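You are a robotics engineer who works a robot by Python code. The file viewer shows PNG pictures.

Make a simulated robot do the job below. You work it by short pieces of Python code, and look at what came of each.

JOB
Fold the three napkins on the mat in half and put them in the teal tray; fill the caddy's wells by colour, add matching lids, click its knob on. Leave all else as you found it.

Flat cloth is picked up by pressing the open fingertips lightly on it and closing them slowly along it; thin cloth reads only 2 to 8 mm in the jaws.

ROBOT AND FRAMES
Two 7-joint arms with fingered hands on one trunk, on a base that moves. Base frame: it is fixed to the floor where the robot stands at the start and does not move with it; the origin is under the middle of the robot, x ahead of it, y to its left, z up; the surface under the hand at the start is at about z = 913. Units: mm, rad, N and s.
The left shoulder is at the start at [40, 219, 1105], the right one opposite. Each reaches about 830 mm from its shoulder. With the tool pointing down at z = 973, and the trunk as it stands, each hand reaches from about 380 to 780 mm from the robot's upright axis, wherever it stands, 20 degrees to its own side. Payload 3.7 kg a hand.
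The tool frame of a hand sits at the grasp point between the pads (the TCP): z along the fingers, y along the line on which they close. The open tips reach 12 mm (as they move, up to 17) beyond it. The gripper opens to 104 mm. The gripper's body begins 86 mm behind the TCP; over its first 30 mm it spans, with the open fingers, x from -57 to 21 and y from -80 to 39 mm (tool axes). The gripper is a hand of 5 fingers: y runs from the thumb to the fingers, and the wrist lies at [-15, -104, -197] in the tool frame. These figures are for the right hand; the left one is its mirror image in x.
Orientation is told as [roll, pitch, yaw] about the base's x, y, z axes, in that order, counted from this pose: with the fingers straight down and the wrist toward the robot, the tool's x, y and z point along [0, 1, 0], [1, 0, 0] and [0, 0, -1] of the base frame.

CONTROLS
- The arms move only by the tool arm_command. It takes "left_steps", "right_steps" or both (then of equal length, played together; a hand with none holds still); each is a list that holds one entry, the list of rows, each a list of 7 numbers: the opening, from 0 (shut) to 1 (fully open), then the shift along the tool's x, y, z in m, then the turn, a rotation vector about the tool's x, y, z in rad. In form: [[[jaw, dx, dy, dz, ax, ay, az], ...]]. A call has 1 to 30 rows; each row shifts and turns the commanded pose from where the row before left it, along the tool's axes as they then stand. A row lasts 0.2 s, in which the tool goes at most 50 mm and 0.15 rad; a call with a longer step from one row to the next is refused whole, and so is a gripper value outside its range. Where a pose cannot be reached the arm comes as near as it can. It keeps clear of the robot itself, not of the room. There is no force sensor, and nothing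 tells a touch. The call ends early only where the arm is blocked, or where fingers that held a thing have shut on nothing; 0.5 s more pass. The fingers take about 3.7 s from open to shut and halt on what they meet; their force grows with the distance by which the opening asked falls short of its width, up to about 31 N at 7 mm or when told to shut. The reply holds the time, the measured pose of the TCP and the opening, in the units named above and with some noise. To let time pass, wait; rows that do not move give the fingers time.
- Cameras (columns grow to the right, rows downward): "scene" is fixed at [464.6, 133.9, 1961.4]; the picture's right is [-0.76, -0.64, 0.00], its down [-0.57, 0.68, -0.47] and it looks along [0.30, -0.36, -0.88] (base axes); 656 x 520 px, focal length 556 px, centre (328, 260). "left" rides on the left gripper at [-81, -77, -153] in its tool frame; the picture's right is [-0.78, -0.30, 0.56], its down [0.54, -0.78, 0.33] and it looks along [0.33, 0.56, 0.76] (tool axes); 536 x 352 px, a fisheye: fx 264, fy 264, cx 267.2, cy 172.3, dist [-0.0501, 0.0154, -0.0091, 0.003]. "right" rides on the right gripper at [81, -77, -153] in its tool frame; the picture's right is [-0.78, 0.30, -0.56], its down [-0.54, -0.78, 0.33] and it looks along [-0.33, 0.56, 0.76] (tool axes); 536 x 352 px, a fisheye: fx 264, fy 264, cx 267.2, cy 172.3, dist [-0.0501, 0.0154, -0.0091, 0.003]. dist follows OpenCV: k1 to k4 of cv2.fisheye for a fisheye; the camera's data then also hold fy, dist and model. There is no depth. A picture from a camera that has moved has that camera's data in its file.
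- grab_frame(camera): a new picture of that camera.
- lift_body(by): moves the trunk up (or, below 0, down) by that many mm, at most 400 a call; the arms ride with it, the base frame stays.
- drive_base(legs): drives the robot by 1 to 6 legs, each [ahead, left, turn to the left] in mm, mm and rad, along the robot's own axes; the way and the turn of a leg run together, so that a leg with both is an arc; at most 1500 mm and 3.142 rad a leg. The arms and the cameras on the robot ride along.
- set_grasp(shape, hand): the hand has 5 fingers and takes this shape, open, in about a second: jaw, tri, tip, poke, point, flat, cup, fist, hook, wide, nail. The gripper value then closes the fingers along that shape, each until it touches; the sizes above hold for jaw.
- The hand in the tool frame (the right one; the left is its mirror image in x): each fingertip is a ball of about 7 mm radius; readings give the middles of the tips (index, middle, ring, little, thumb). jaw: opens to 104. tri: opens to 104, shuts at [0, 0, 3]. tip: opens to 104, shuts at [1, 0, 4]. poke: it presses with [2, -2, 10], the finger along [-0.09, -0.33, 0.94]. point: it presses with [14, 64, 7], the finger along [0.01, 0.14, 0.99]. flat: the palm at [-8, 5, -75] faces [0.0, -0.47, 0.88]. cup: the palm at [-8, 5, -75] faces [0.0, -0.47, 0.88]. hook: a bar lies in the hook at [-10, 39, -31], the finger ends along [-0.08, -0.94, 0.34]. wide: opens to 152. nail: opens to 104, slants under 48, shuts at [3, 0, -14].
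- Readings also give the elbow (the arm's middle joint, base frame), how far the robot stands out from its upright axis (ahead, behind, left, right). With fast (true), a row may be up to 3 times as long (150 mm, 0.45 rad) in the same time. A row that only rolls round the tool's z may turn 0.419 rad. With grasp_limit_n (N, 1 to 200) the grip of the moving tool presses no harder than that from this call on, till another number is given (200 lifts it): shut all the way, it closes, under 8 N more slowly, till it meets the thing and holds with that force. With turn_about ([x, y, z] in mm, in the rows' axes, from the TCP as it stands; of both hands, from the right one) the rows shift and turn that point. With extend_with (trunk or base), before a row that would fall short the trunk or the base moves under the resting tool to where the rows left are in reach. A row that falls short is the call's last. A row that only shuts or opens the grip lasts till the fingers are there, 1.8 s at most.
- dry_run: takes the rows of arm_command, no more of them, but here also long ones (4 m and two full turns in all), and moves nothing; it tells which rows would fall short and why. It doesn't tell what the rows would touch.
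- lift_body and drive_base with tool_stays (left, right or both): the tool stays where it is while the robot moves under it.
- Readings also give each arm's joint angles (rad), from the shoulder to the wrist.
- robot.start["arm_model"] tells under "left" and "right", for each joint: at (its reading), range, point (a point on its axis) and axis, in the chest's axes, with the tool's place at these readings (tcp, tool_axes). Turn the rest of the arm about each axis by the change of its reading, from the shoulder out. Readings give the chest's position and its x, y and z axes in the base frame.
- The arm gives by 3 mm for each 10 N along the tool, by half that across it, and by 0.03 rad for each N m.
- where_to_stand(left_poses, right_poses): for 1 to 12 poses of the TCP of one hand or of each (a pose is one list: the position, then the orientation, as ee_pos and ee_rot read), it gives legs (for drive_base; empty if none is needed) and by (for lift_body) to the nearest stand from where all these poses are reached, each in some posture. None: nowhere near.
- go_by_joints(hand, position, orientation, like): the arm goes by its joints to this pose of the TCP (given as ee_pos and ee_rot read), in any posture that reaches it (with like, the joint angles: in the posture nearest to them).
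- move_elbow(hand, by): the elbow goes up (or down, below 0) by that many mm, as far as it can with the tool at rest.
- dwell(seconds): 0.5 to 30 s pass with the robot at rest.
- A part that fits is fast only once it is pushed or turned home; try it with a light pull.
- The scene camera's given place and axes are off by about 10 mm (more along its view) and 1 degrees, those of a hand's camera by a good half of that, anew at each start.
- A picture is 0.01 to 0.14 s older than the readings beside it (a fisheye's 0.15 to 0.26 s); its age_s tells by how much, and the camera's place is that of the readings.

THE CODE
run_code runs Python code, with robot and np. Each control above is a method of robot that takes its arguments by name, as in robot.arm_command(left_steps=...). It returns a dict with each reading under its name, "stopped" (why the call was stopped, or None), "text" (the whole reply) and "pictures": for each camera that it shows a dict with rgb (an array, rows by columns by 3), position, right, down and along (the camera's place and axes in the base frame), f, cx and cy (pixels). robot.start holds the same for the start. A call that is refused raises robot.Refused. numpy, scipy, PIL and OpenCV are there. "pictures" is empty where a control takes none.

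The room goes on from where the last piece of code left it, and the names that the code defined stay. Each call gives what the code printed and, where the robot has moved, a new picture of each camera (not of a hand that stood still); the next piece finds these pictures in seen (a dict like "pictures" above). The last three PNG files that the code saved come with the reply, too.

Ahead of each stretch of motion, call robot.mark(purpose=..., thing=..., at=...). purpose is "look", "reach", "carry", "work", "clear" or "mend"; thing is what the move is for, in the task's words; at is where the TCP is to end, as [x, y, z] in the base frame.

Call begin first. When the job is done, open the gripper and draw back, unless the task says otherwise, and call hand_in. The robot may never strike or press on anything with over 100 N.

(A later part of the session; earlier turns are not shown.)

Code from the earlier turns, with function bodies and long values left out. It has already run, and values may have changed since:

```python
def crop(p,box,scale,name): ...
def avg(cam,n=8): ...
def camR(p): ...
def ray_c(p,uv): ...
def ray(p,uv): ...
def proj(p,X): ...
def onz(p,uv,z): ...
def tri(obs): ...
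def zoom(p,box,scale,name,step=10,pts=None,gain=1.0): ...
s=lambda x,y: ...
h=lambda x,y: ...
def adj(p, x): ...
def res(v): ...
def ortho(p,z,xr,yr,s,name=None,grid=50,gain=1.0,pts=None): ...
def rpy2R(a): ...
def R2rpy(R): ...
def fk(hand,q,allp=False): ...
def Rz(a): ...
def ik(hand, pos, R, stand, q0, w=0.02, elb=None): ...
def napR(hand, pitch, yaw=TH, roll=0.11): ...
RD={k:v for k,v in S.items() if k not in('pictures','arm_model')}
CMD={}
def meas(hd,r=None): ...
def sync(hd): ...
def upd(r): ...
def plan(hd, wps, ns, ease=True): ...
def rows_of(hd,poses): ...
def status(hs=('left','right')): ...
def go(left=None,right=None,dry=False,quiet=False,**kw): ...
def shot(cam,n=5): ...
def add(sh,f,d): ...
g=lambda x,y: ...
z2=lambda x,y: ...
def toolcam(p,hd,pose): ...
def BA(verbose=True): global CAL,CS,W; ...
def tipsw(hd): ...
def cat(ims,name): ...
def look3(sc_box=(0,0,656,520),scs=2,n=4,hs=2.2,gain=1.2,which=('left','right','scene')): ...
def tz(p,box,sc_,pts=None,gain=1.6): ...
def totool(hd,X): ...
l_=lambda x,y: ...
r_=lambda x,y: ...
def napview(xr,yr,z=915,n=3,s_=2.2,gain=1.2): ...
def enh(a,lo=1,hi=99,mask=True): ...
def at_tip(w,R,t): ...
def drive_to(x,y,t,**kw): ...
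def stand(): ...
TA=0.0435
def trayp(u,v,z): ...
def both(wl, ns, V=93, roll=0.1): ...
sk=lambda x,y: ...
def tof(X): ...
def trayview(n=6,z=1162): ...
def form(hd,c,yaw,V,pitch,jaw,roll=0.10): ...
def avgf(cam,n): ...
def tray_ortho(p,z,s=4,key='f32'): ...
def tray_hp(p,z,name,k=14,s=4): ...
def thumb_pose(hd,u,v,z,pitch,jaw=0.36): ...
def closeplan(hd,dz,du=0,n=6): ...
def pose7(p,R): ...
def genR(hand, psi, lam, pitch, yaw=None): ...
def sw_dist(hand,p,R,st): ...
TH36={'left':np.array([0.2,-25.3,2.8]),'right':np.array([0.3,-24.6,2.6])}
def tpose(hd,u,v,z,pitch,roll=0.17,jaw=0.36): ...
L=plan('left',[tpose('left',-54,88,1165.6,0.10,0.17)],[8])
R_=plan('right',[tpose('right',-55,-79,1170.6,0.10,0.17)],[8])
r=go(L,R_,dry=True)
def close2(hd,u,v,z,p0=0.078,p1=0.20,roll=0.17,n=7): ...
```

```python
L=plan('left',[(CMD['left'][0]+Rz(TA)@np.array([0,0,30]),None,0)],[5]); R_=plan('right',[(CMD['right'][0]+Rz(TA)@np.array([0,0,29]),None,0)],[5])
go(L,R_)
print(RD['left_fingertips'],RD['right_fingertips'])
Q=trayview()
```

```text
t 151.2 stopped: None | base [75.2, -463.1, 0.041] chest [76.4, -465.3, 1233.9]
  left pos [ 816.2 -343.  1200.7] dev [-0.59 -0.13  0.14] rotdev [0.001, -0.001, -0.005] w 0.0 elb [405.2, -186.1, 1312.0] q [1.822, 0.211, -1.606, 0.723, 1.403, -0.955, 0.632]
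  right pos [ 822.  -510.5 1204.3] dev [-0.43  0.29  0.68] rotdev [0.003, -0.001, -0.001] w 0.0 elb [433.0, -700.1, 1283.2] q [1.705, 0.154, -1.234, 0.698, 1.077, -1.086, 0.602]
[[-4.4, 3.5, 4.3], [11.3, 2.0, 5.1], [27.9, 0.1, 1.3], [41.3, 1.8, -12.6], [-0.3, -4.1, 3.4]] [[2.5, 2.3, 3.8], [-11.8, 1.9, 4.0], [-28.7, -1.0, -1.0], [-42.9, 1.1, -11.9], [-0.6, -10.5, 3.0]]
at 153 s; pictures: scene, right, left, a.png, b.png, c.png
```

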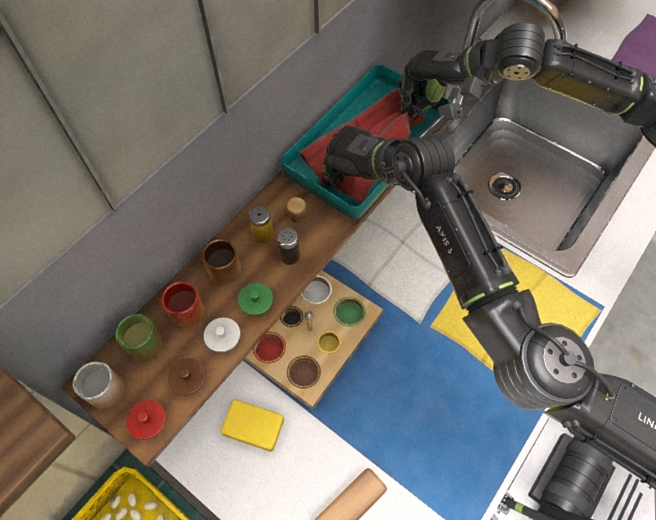

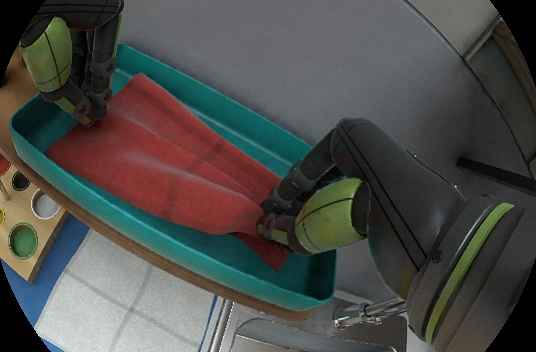

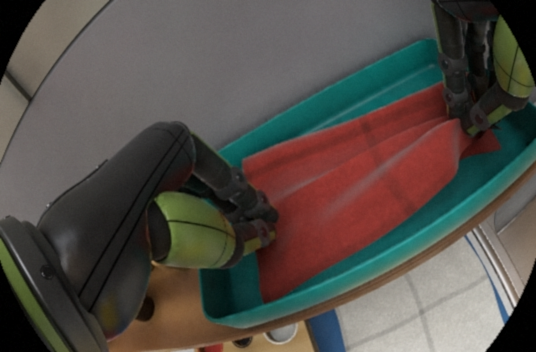

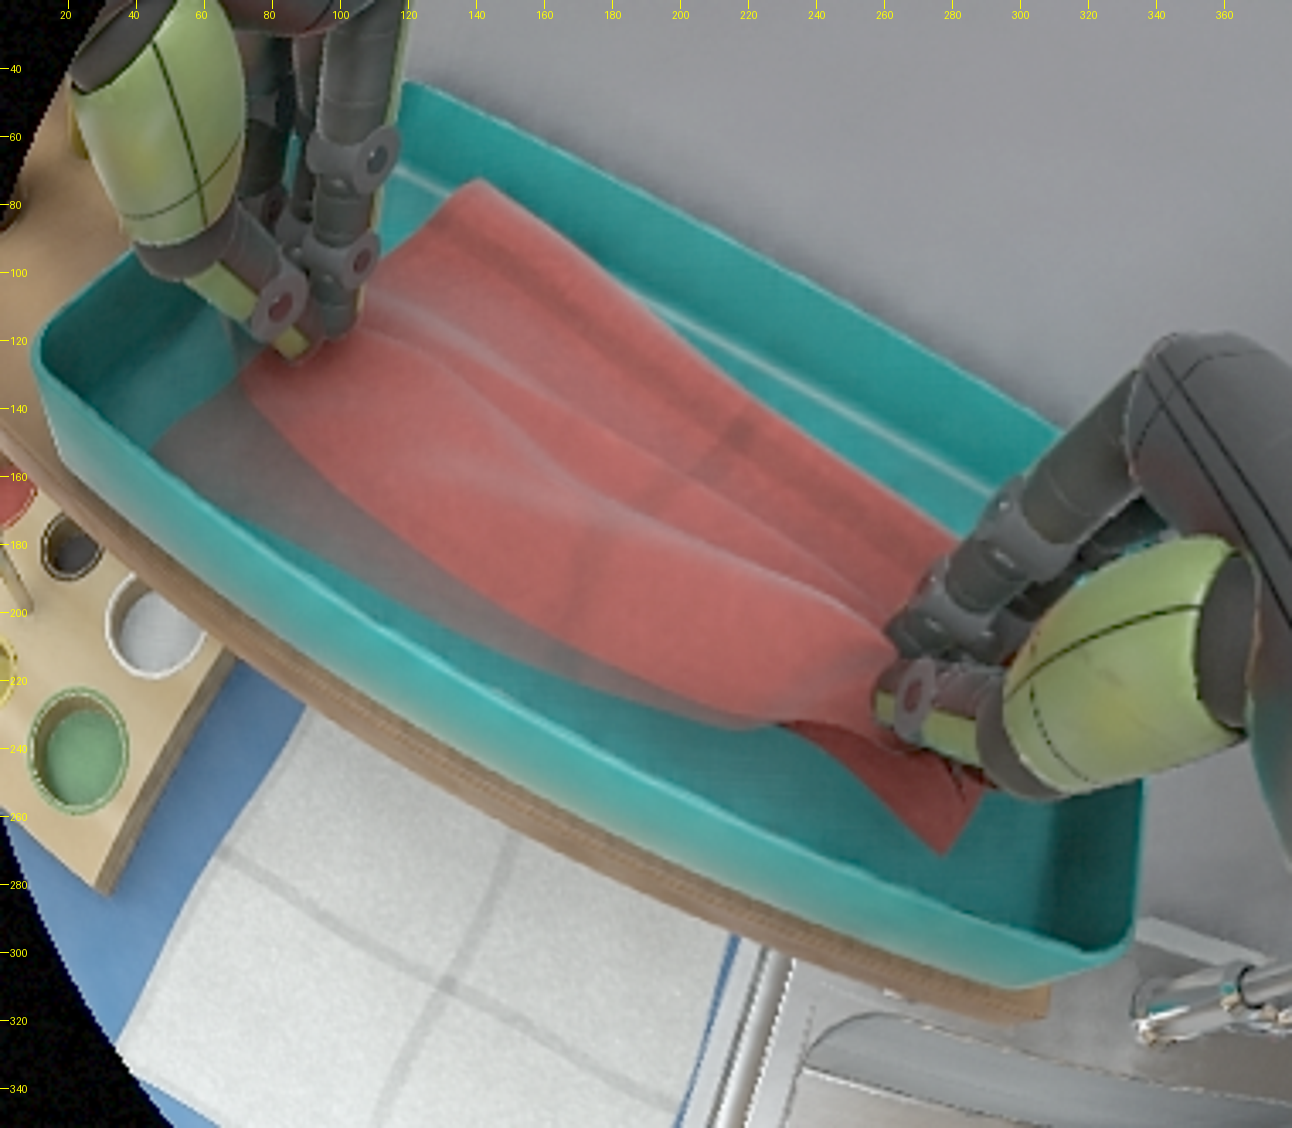

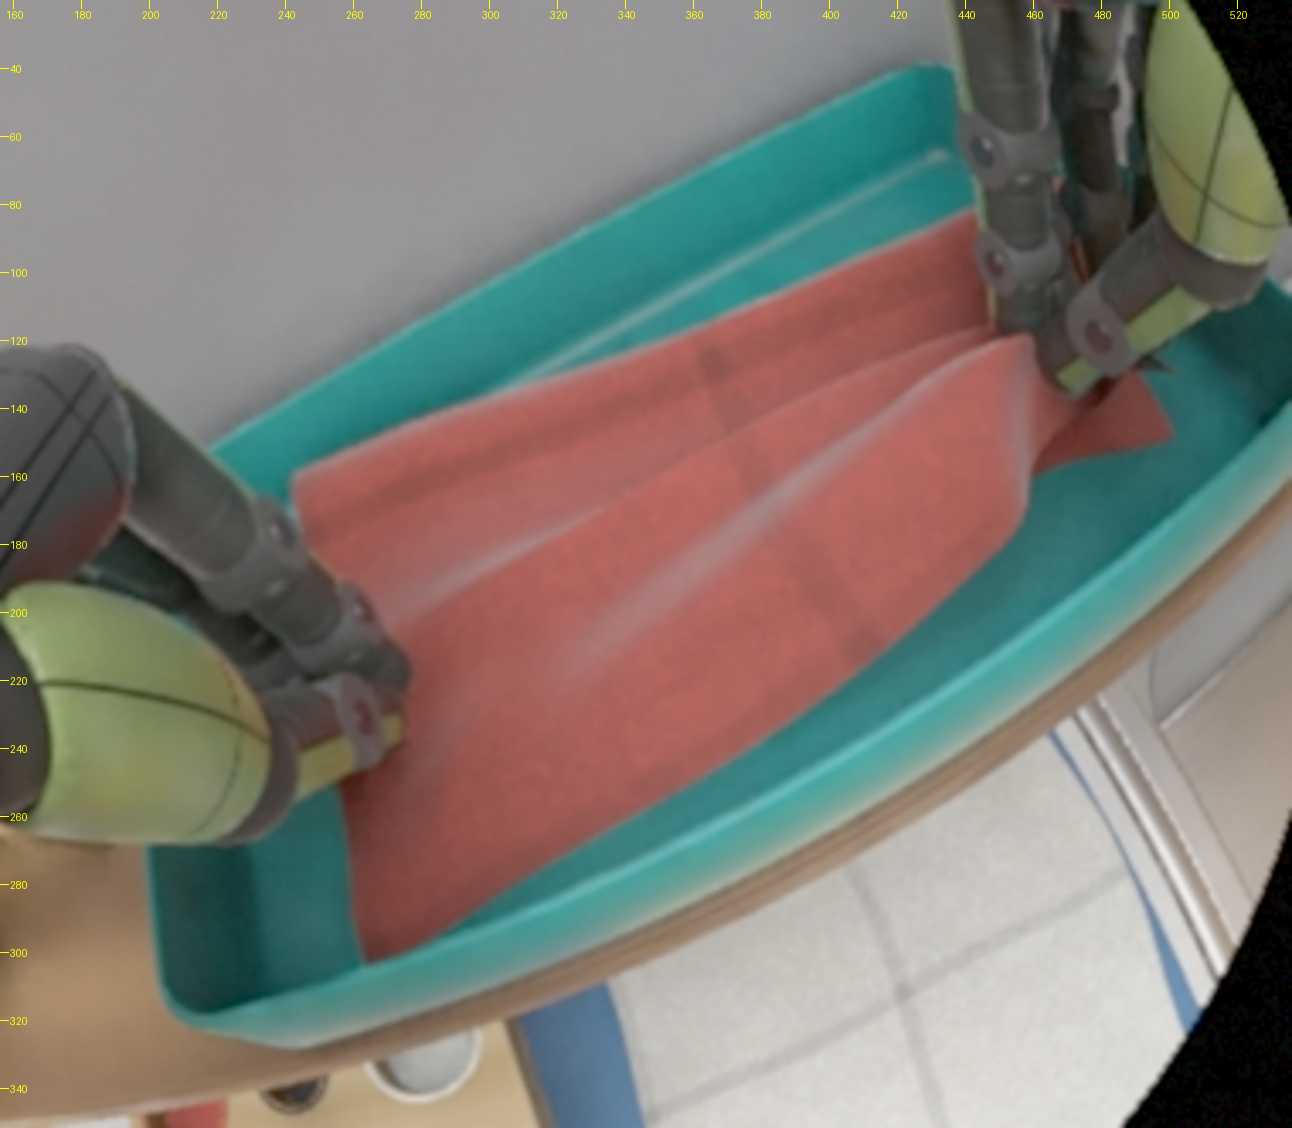

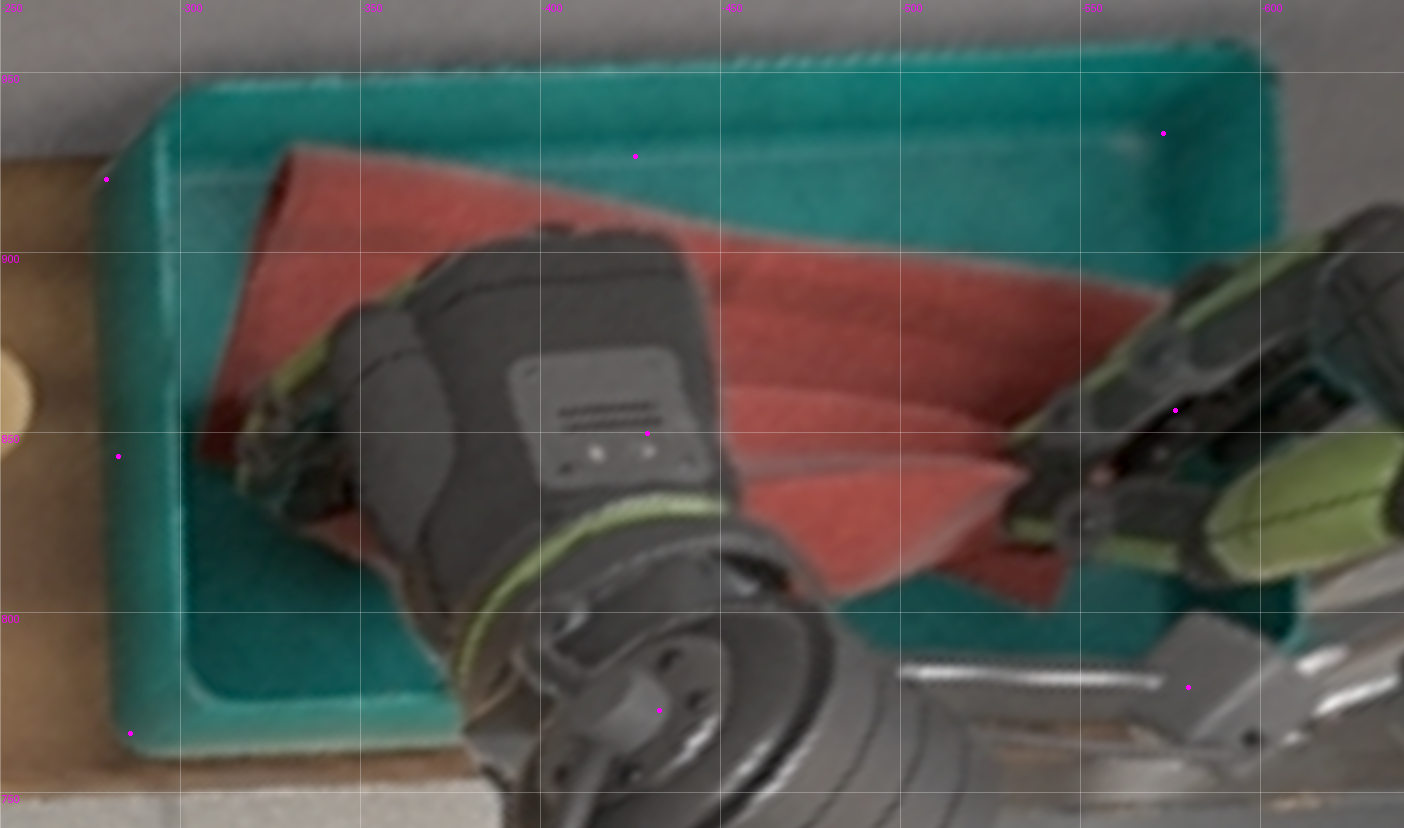

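```python
Q={c:shot(c,4) for c in('scene','right','left')}
ims=[]
for c in('left','right'):
    ims.append(ortho(Q[c],1163,(760,940),(-590,-280),2.3,'im',gain=1.6,grid=0,pts=[trayp(u,v,0) for u in(-77,-60,-40,-20,0,20,40,77) for v in(-147,-100,-78,0,88,100,147)]))
cat(ims,'a.png')
ortho(Q['scene'],1162,(740,970),(-640,-250),3.6,'c.png',gain=1.3,pts=[trayp(u,v,0) for u in(-77,0,77) for v in(-147,0,147)])
zoom(Q['right'],(0,60,200,230),6,'b.png',gain=1.7,step=20)
st=stand(); print(st)
for p_,r_ in((0.04,0.17),(0.05,0.22),(0.06,0.25)):
    P=tpose('left',-56,84,1166,p_,r_); print(p_,r_,sw_dist('left',P[0],P[1],(75.5,-465.6,0.041,1233)))
```

```text
(76.4, -465.3, np.float64(0.04051025119064744), 1233.9)
0.04 0.17 611.9542222336026
0.05 0.22 608.2668275368417
0.06 0.25 605.3421476847128
at 156 s; pictures: a.png, c.png, b.png
```

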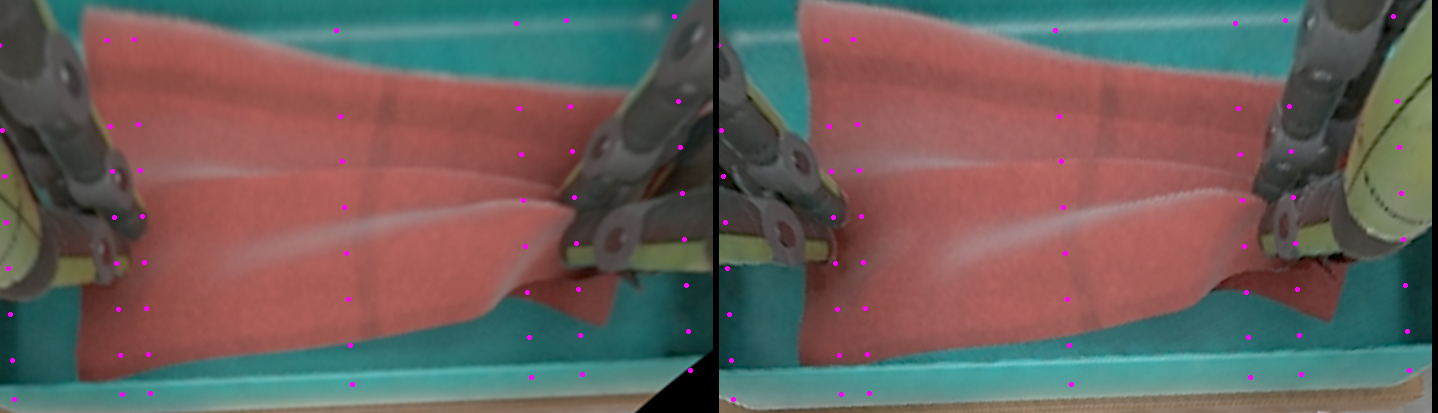

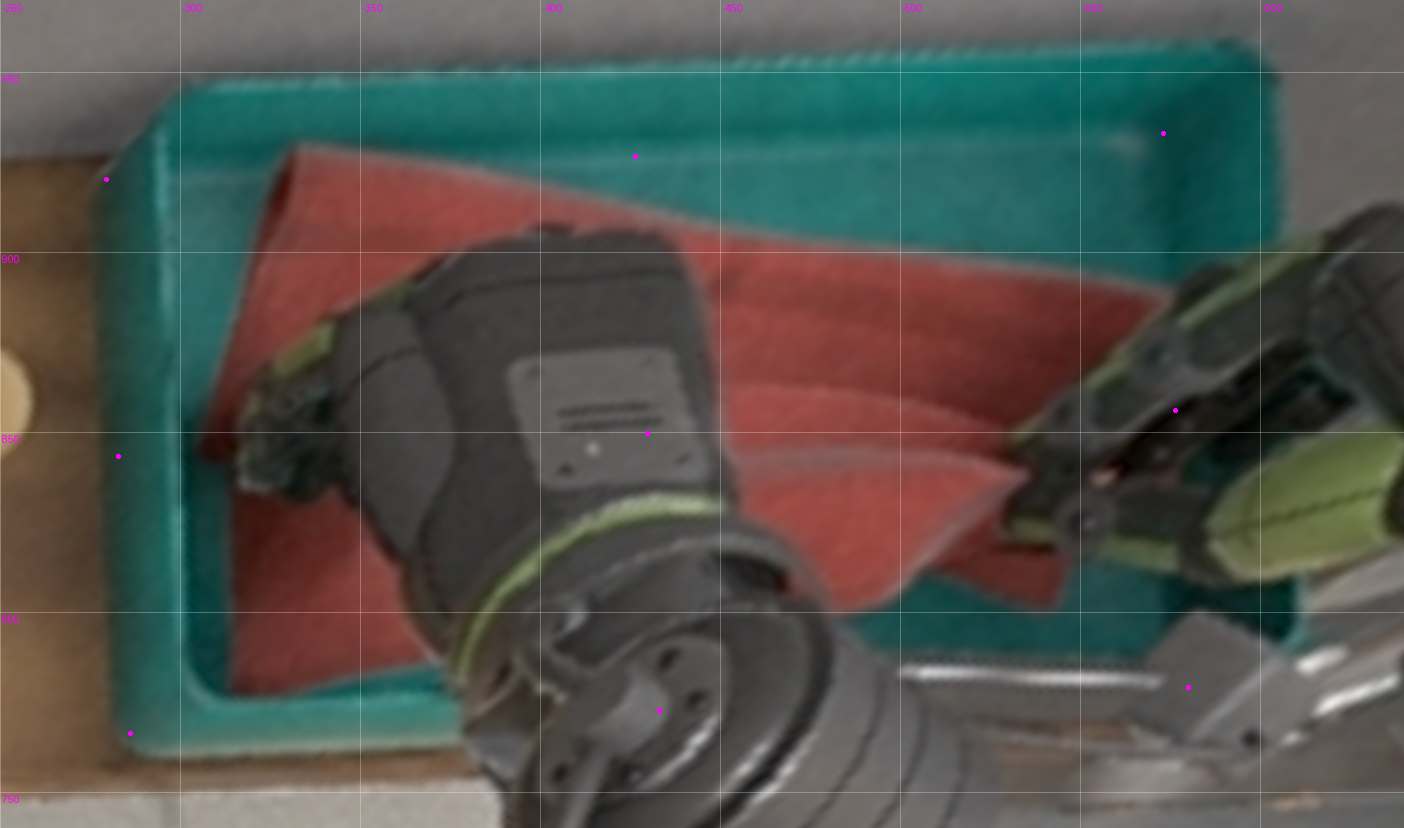

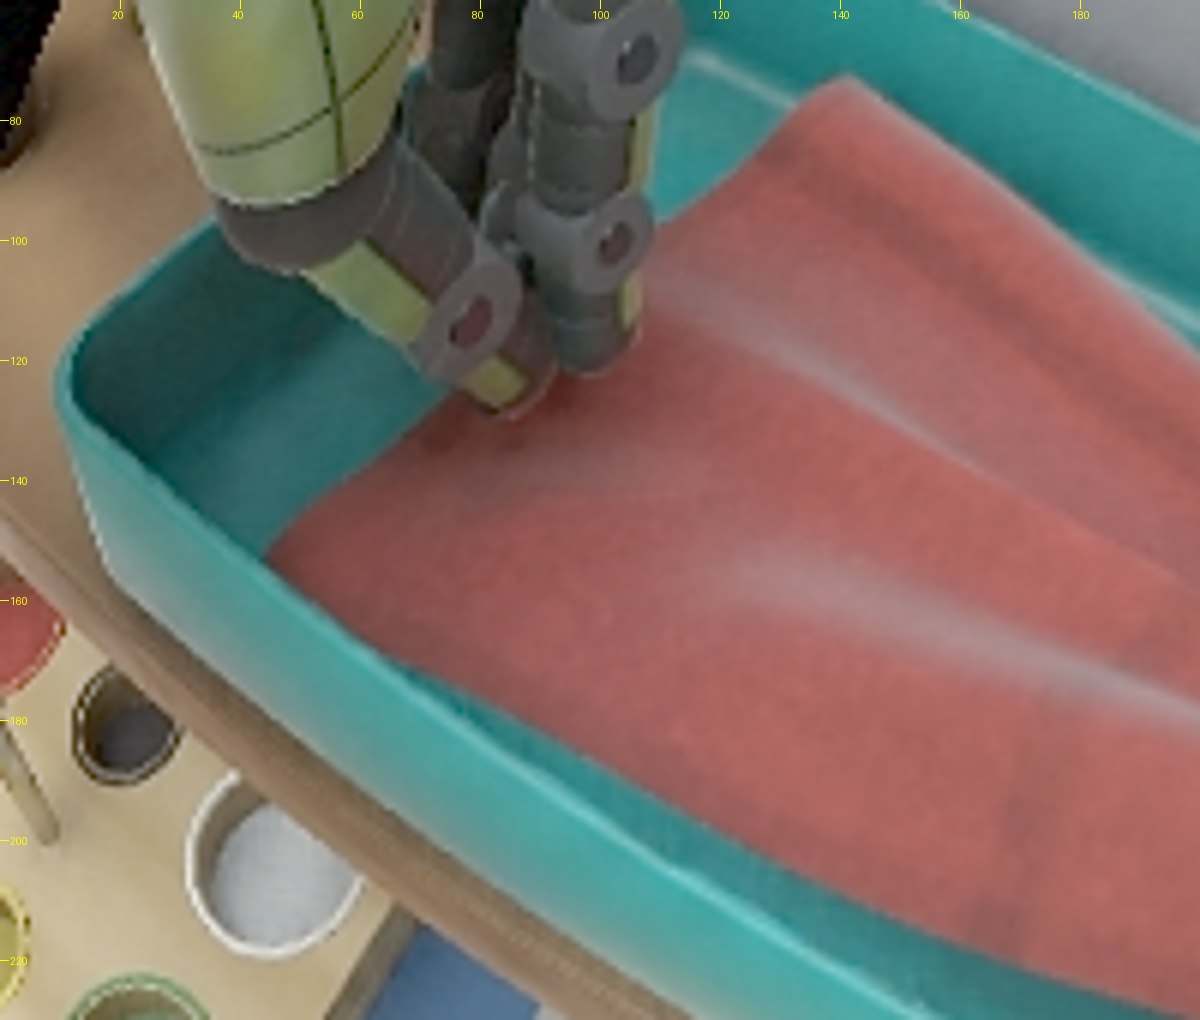

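```python
def tpose(hd,u,v,z,pitch,roll=0.17,jaw=0.36):
    R=genR(hd,0,-roll,pitch); th=TH36[hd]+np.array([0,-52*(jaw-0.36),0]); return (at_tip(trayp(u,v,z),R,th),R,jaw)
robot.mark(purpose='mend',thing='red napkin',at=trayp(-28,84,1172).tolist())
L=plan('left',[tpose('left',-52,85,1188,0.11,0.2,0.42),tpose('left',-55,84,1172,0.07,0.22,0.42),tpose('left',-55,84,1165.8,0.07,0.22,0.42)],[8,3,2])
r=go(L,None,dry=True)
if 'every row' in r['text']:
    go(L)
    print([np.round(tof(t),1).tolist() for t in tipsw('left')])
    Q=trayview(n=3)
```

```text
left 13 rows, max step 7.1 0.019
every row is in reach
left fingertips at the last pose, as now bent (base frame): [[821.0, -354.0, 1169.0], [821.0, -337.0, 1165.0], [822.0, -319.0, 1164.0], [823.0, -303.0, 1174.0], [812.0, -347.0, 1167.0]]
t 159.1 stopped: None | base [75.2, -463.1, 0.041] chest [75.8, -466.3, 1233.6]
  left pos [ 819.6 -346.9 1173.6] dev [ 0.49 -0.27  3.04] rotdev [0.001, 0.002, -0.0] w 43.5 elb [413.9, -238.0, 1297.0] q [1.766, 0.045, -1.503, 0.347, 1.524, -1.035, 0.384]
[[2.8, 77.5, 1173.0], [2.6, 94.2, 1169.4], [3.0, 111.8, 1168.8], [4.9, 128.0, 1178.1], [-54.9, 82.9, 1168.3]]
at 159 s; pictures: scene, left, a.png, b.png, c.png
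```

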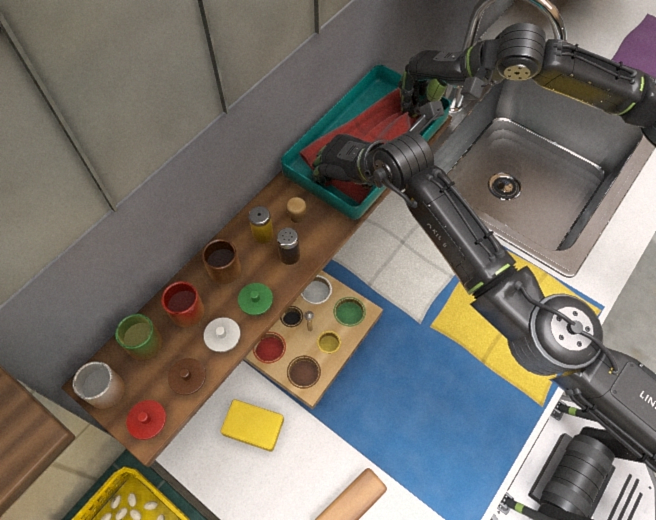

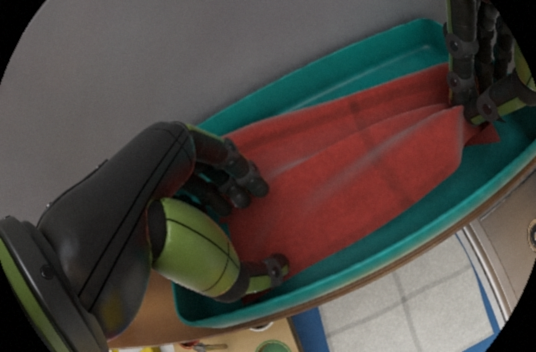

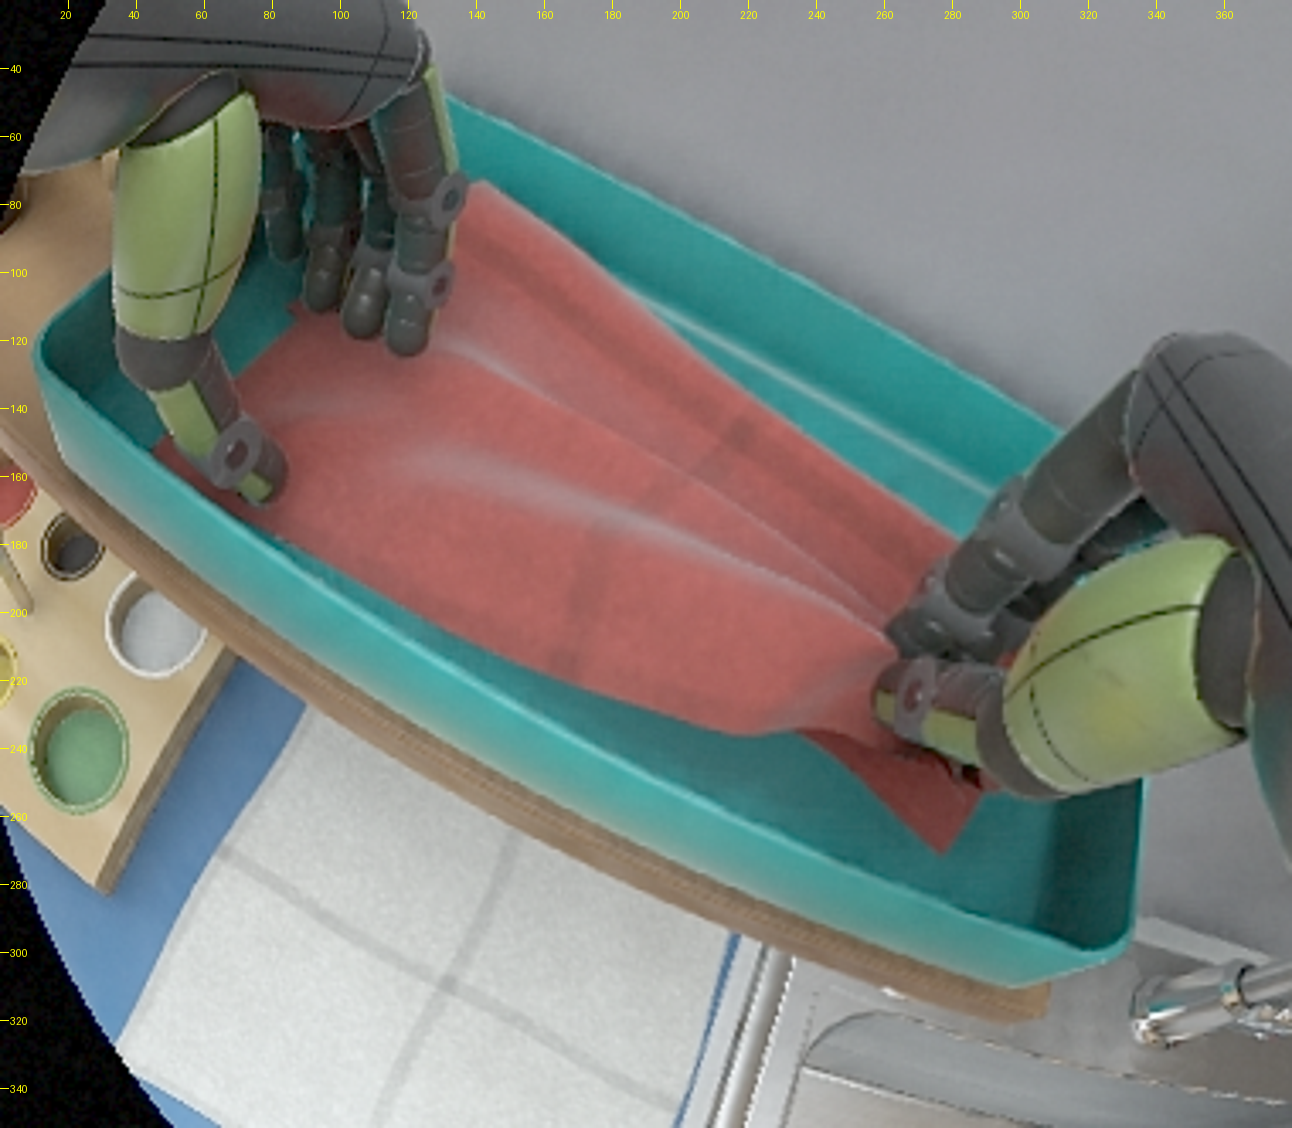

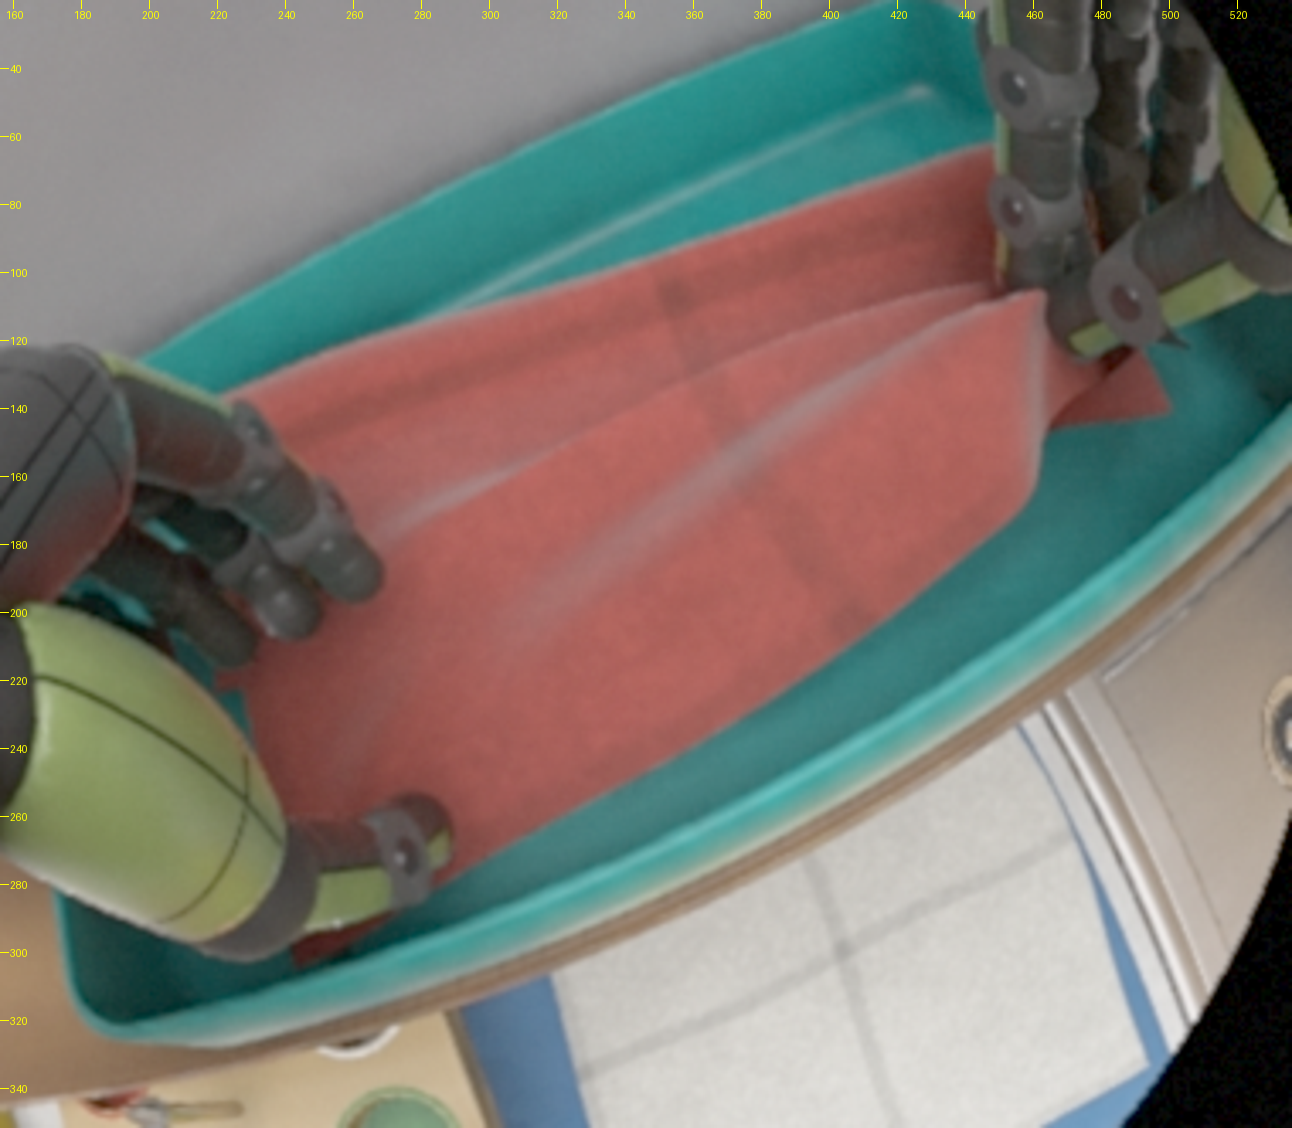

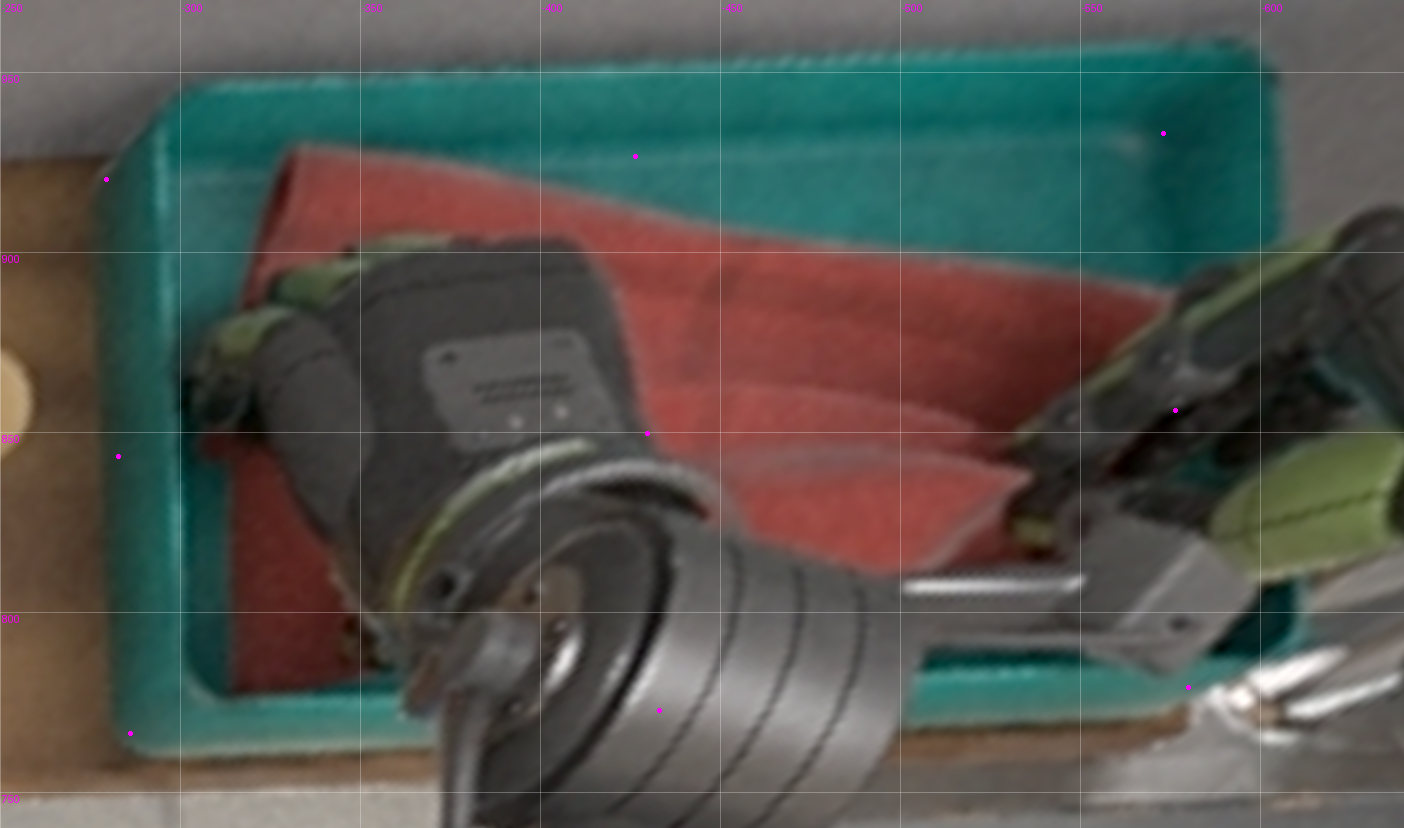

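```python
p0=CMD['left'][0]+np.array([0,0,-0.7])
rows=[(p0,genR('left',0,-0.22,p_),0.0) for p_ in(.07,.075,.085,.095,.115,.14,.175,.2)]
go(rows+[rows[-1]],grasp_limit_n=16)
print(RD['left_fingertips'],[np.round(tof(t),1).tolist() for t in tipsw('left')])
Q=trayview(n=3)
```

```text
t 162.9 stopped: None | base [75.2, -463.1, 0.041] chest [75.4, -465.9, 1233.4]
  left pos [ 817.9 -347.2 1174.1] dev [-1.21 -0.57  4.24] rotdev [-0.001, -0.002, 0.0] w 0.0 elb [406.1, -175.9, 1297.7] q [1.78, 0.243, -1.634, 0.77, 1.415, -0.878, 0.682]
[[-5.1, 5.1, 4.8], [10.5, 3.5, 2.8], [26.3, -1.8, -0.1], [42.2, 1.6, -12.4], [-0.5, -5.3, 3.8]] [[-22.4, 77.9, 1171.6], [-23.6, 93.5, 1169.9], [-28.7, 109.6, 1168.2], [-27.1, 127.8, 1177.2], [-32.5, 82.6, 1169.5]]
at 163 s; pictures: scene, left, a.png, b.png, c.png
```

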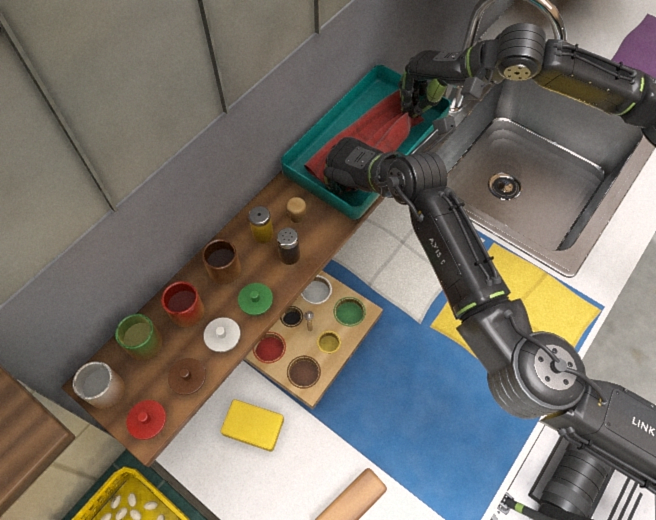

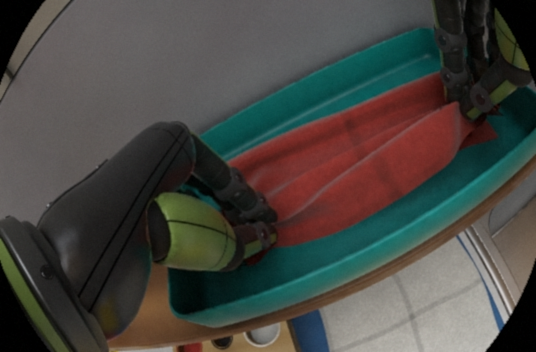

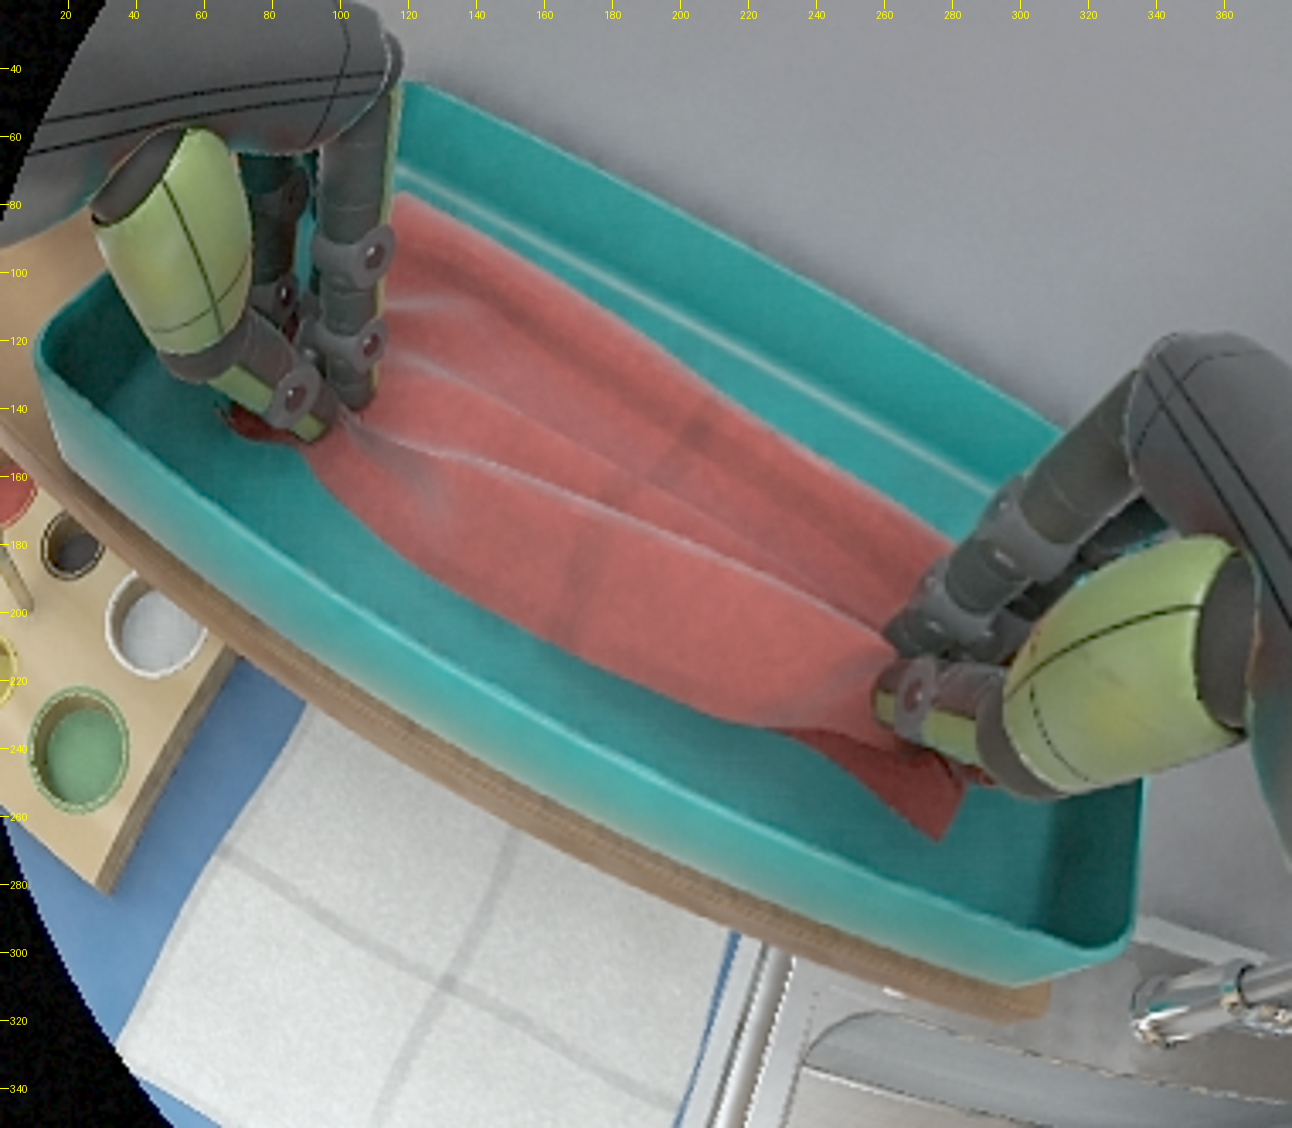

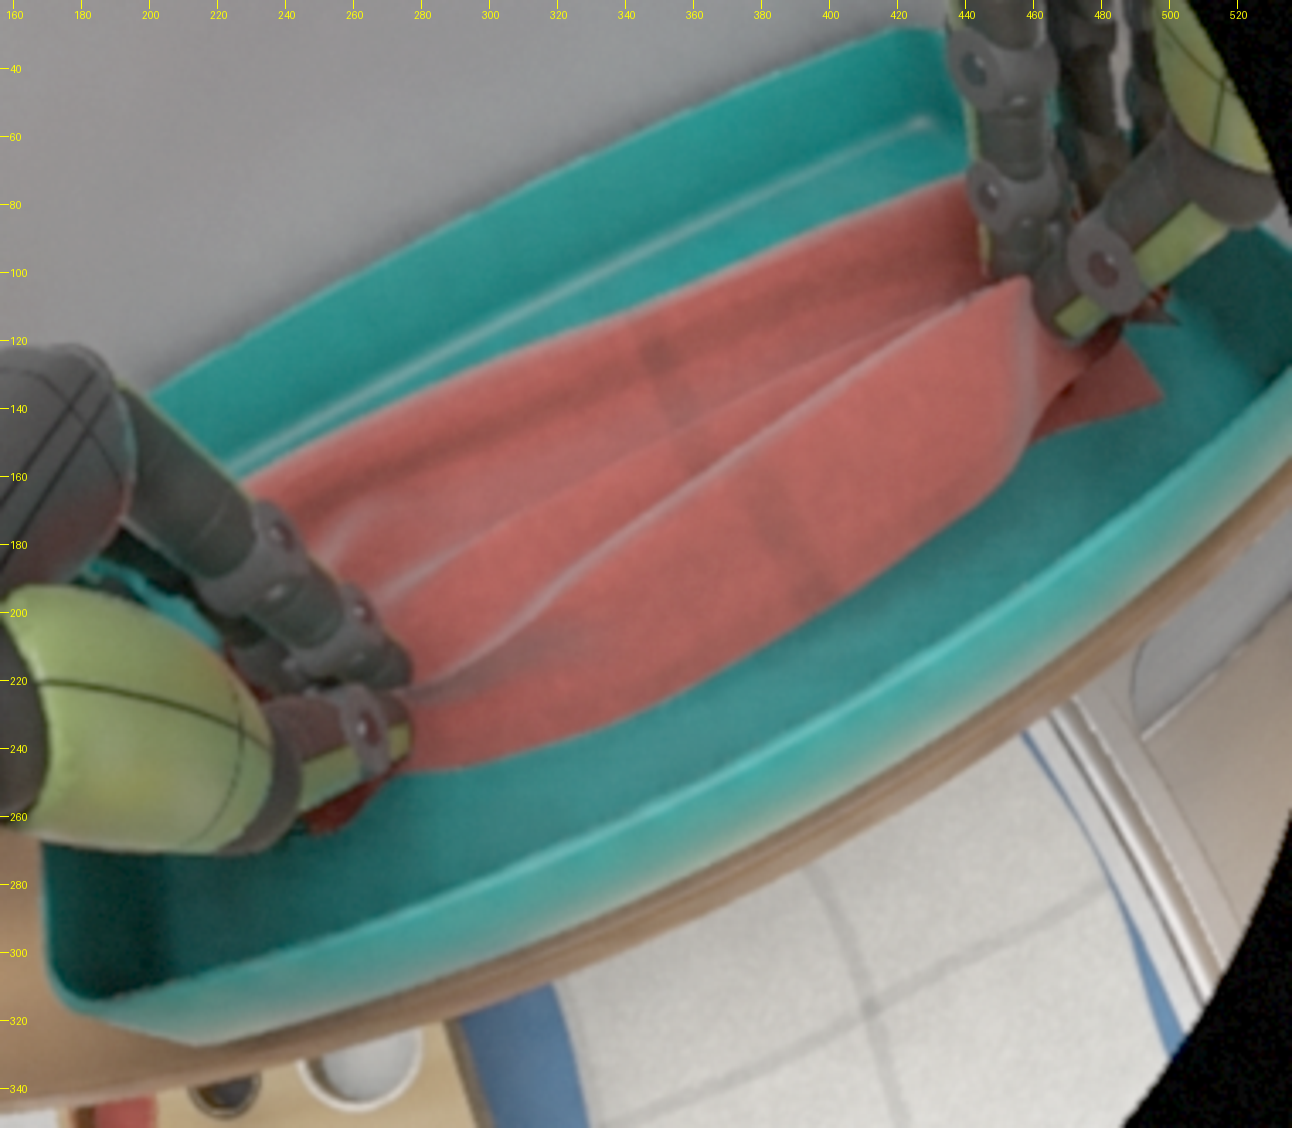

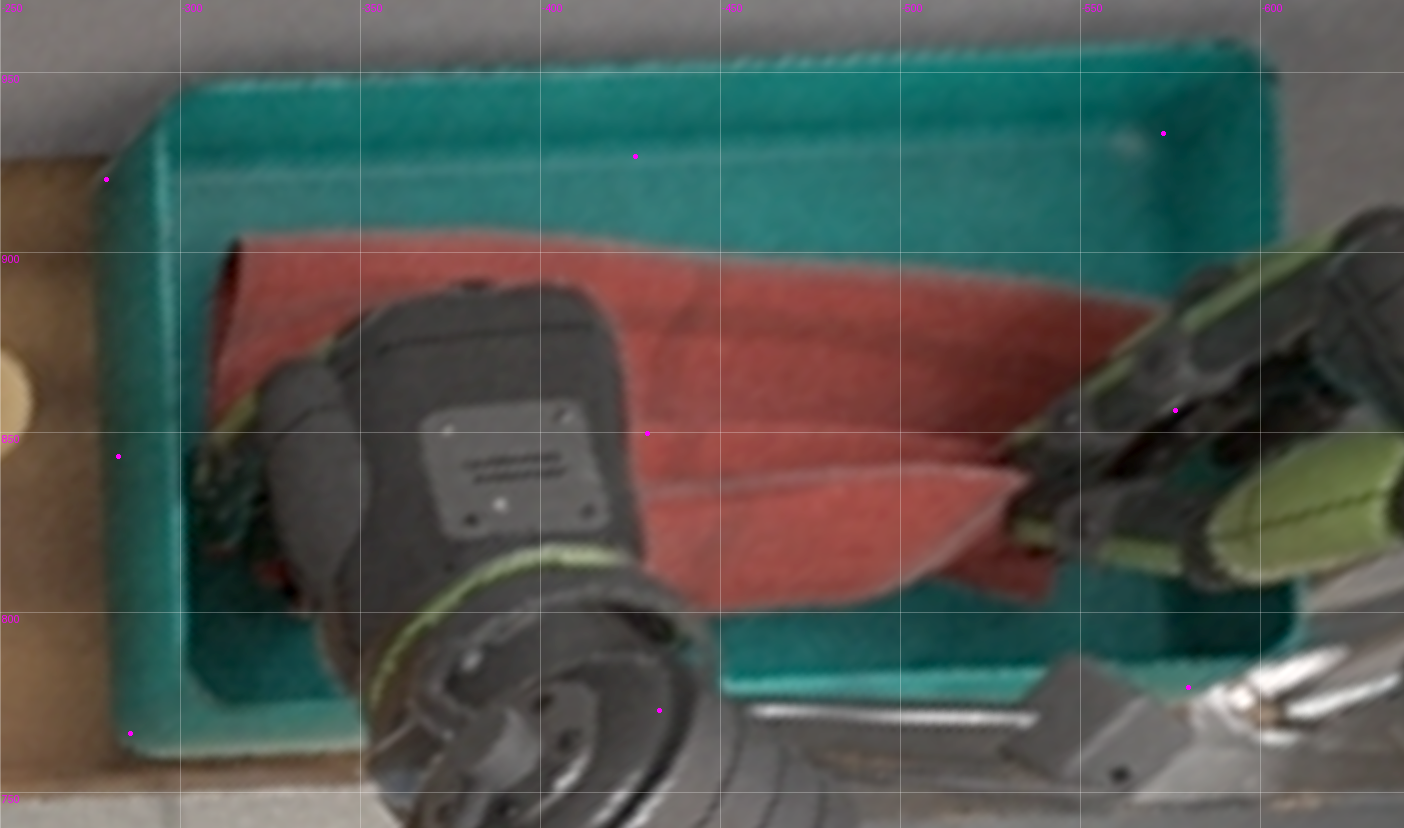

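```python
L=plan('left',[(trayp(-29,85,1204),genR('left',0,-0.17,0.2),0)],[6])
go(L)
print(RD['left_fingertips'],RD['right_fingertips'])
Q=trayview(n=3)
```

```text
t 164.5 stopped: None | base [75.2, -463.1, 0.041] chest [76.6, -465.5, 1233.4]
  left pos [ 816.5 -346.6 1203.9] dev [-0.43 -0.46 -0.1 ] rotdev [-0.003, -0.003, -0.004] w 0.0 elb [404.9, -188.1, 1314.0] q [1.831, 0.204, -1.62, 0.716, 1.415, -0.951, 0.637]
[[-5.1, 5.1, 4.8], [10.5, 3.5, 2.8], [28.4, -1.0, 0.3], [42.2, 1.6, -12.4], [-0.5, -5.3, 3.8]] [[2.5, 2.3, 3.8], [-11.8, 1.9, 4.0], [-28.7, -1.0, -1.0], [-42.9, 1.1, -11.9], [-0.6, -10.5, 3.0]]
at 164 s; pictures: scene, left, a.png, b.png, c.png
```

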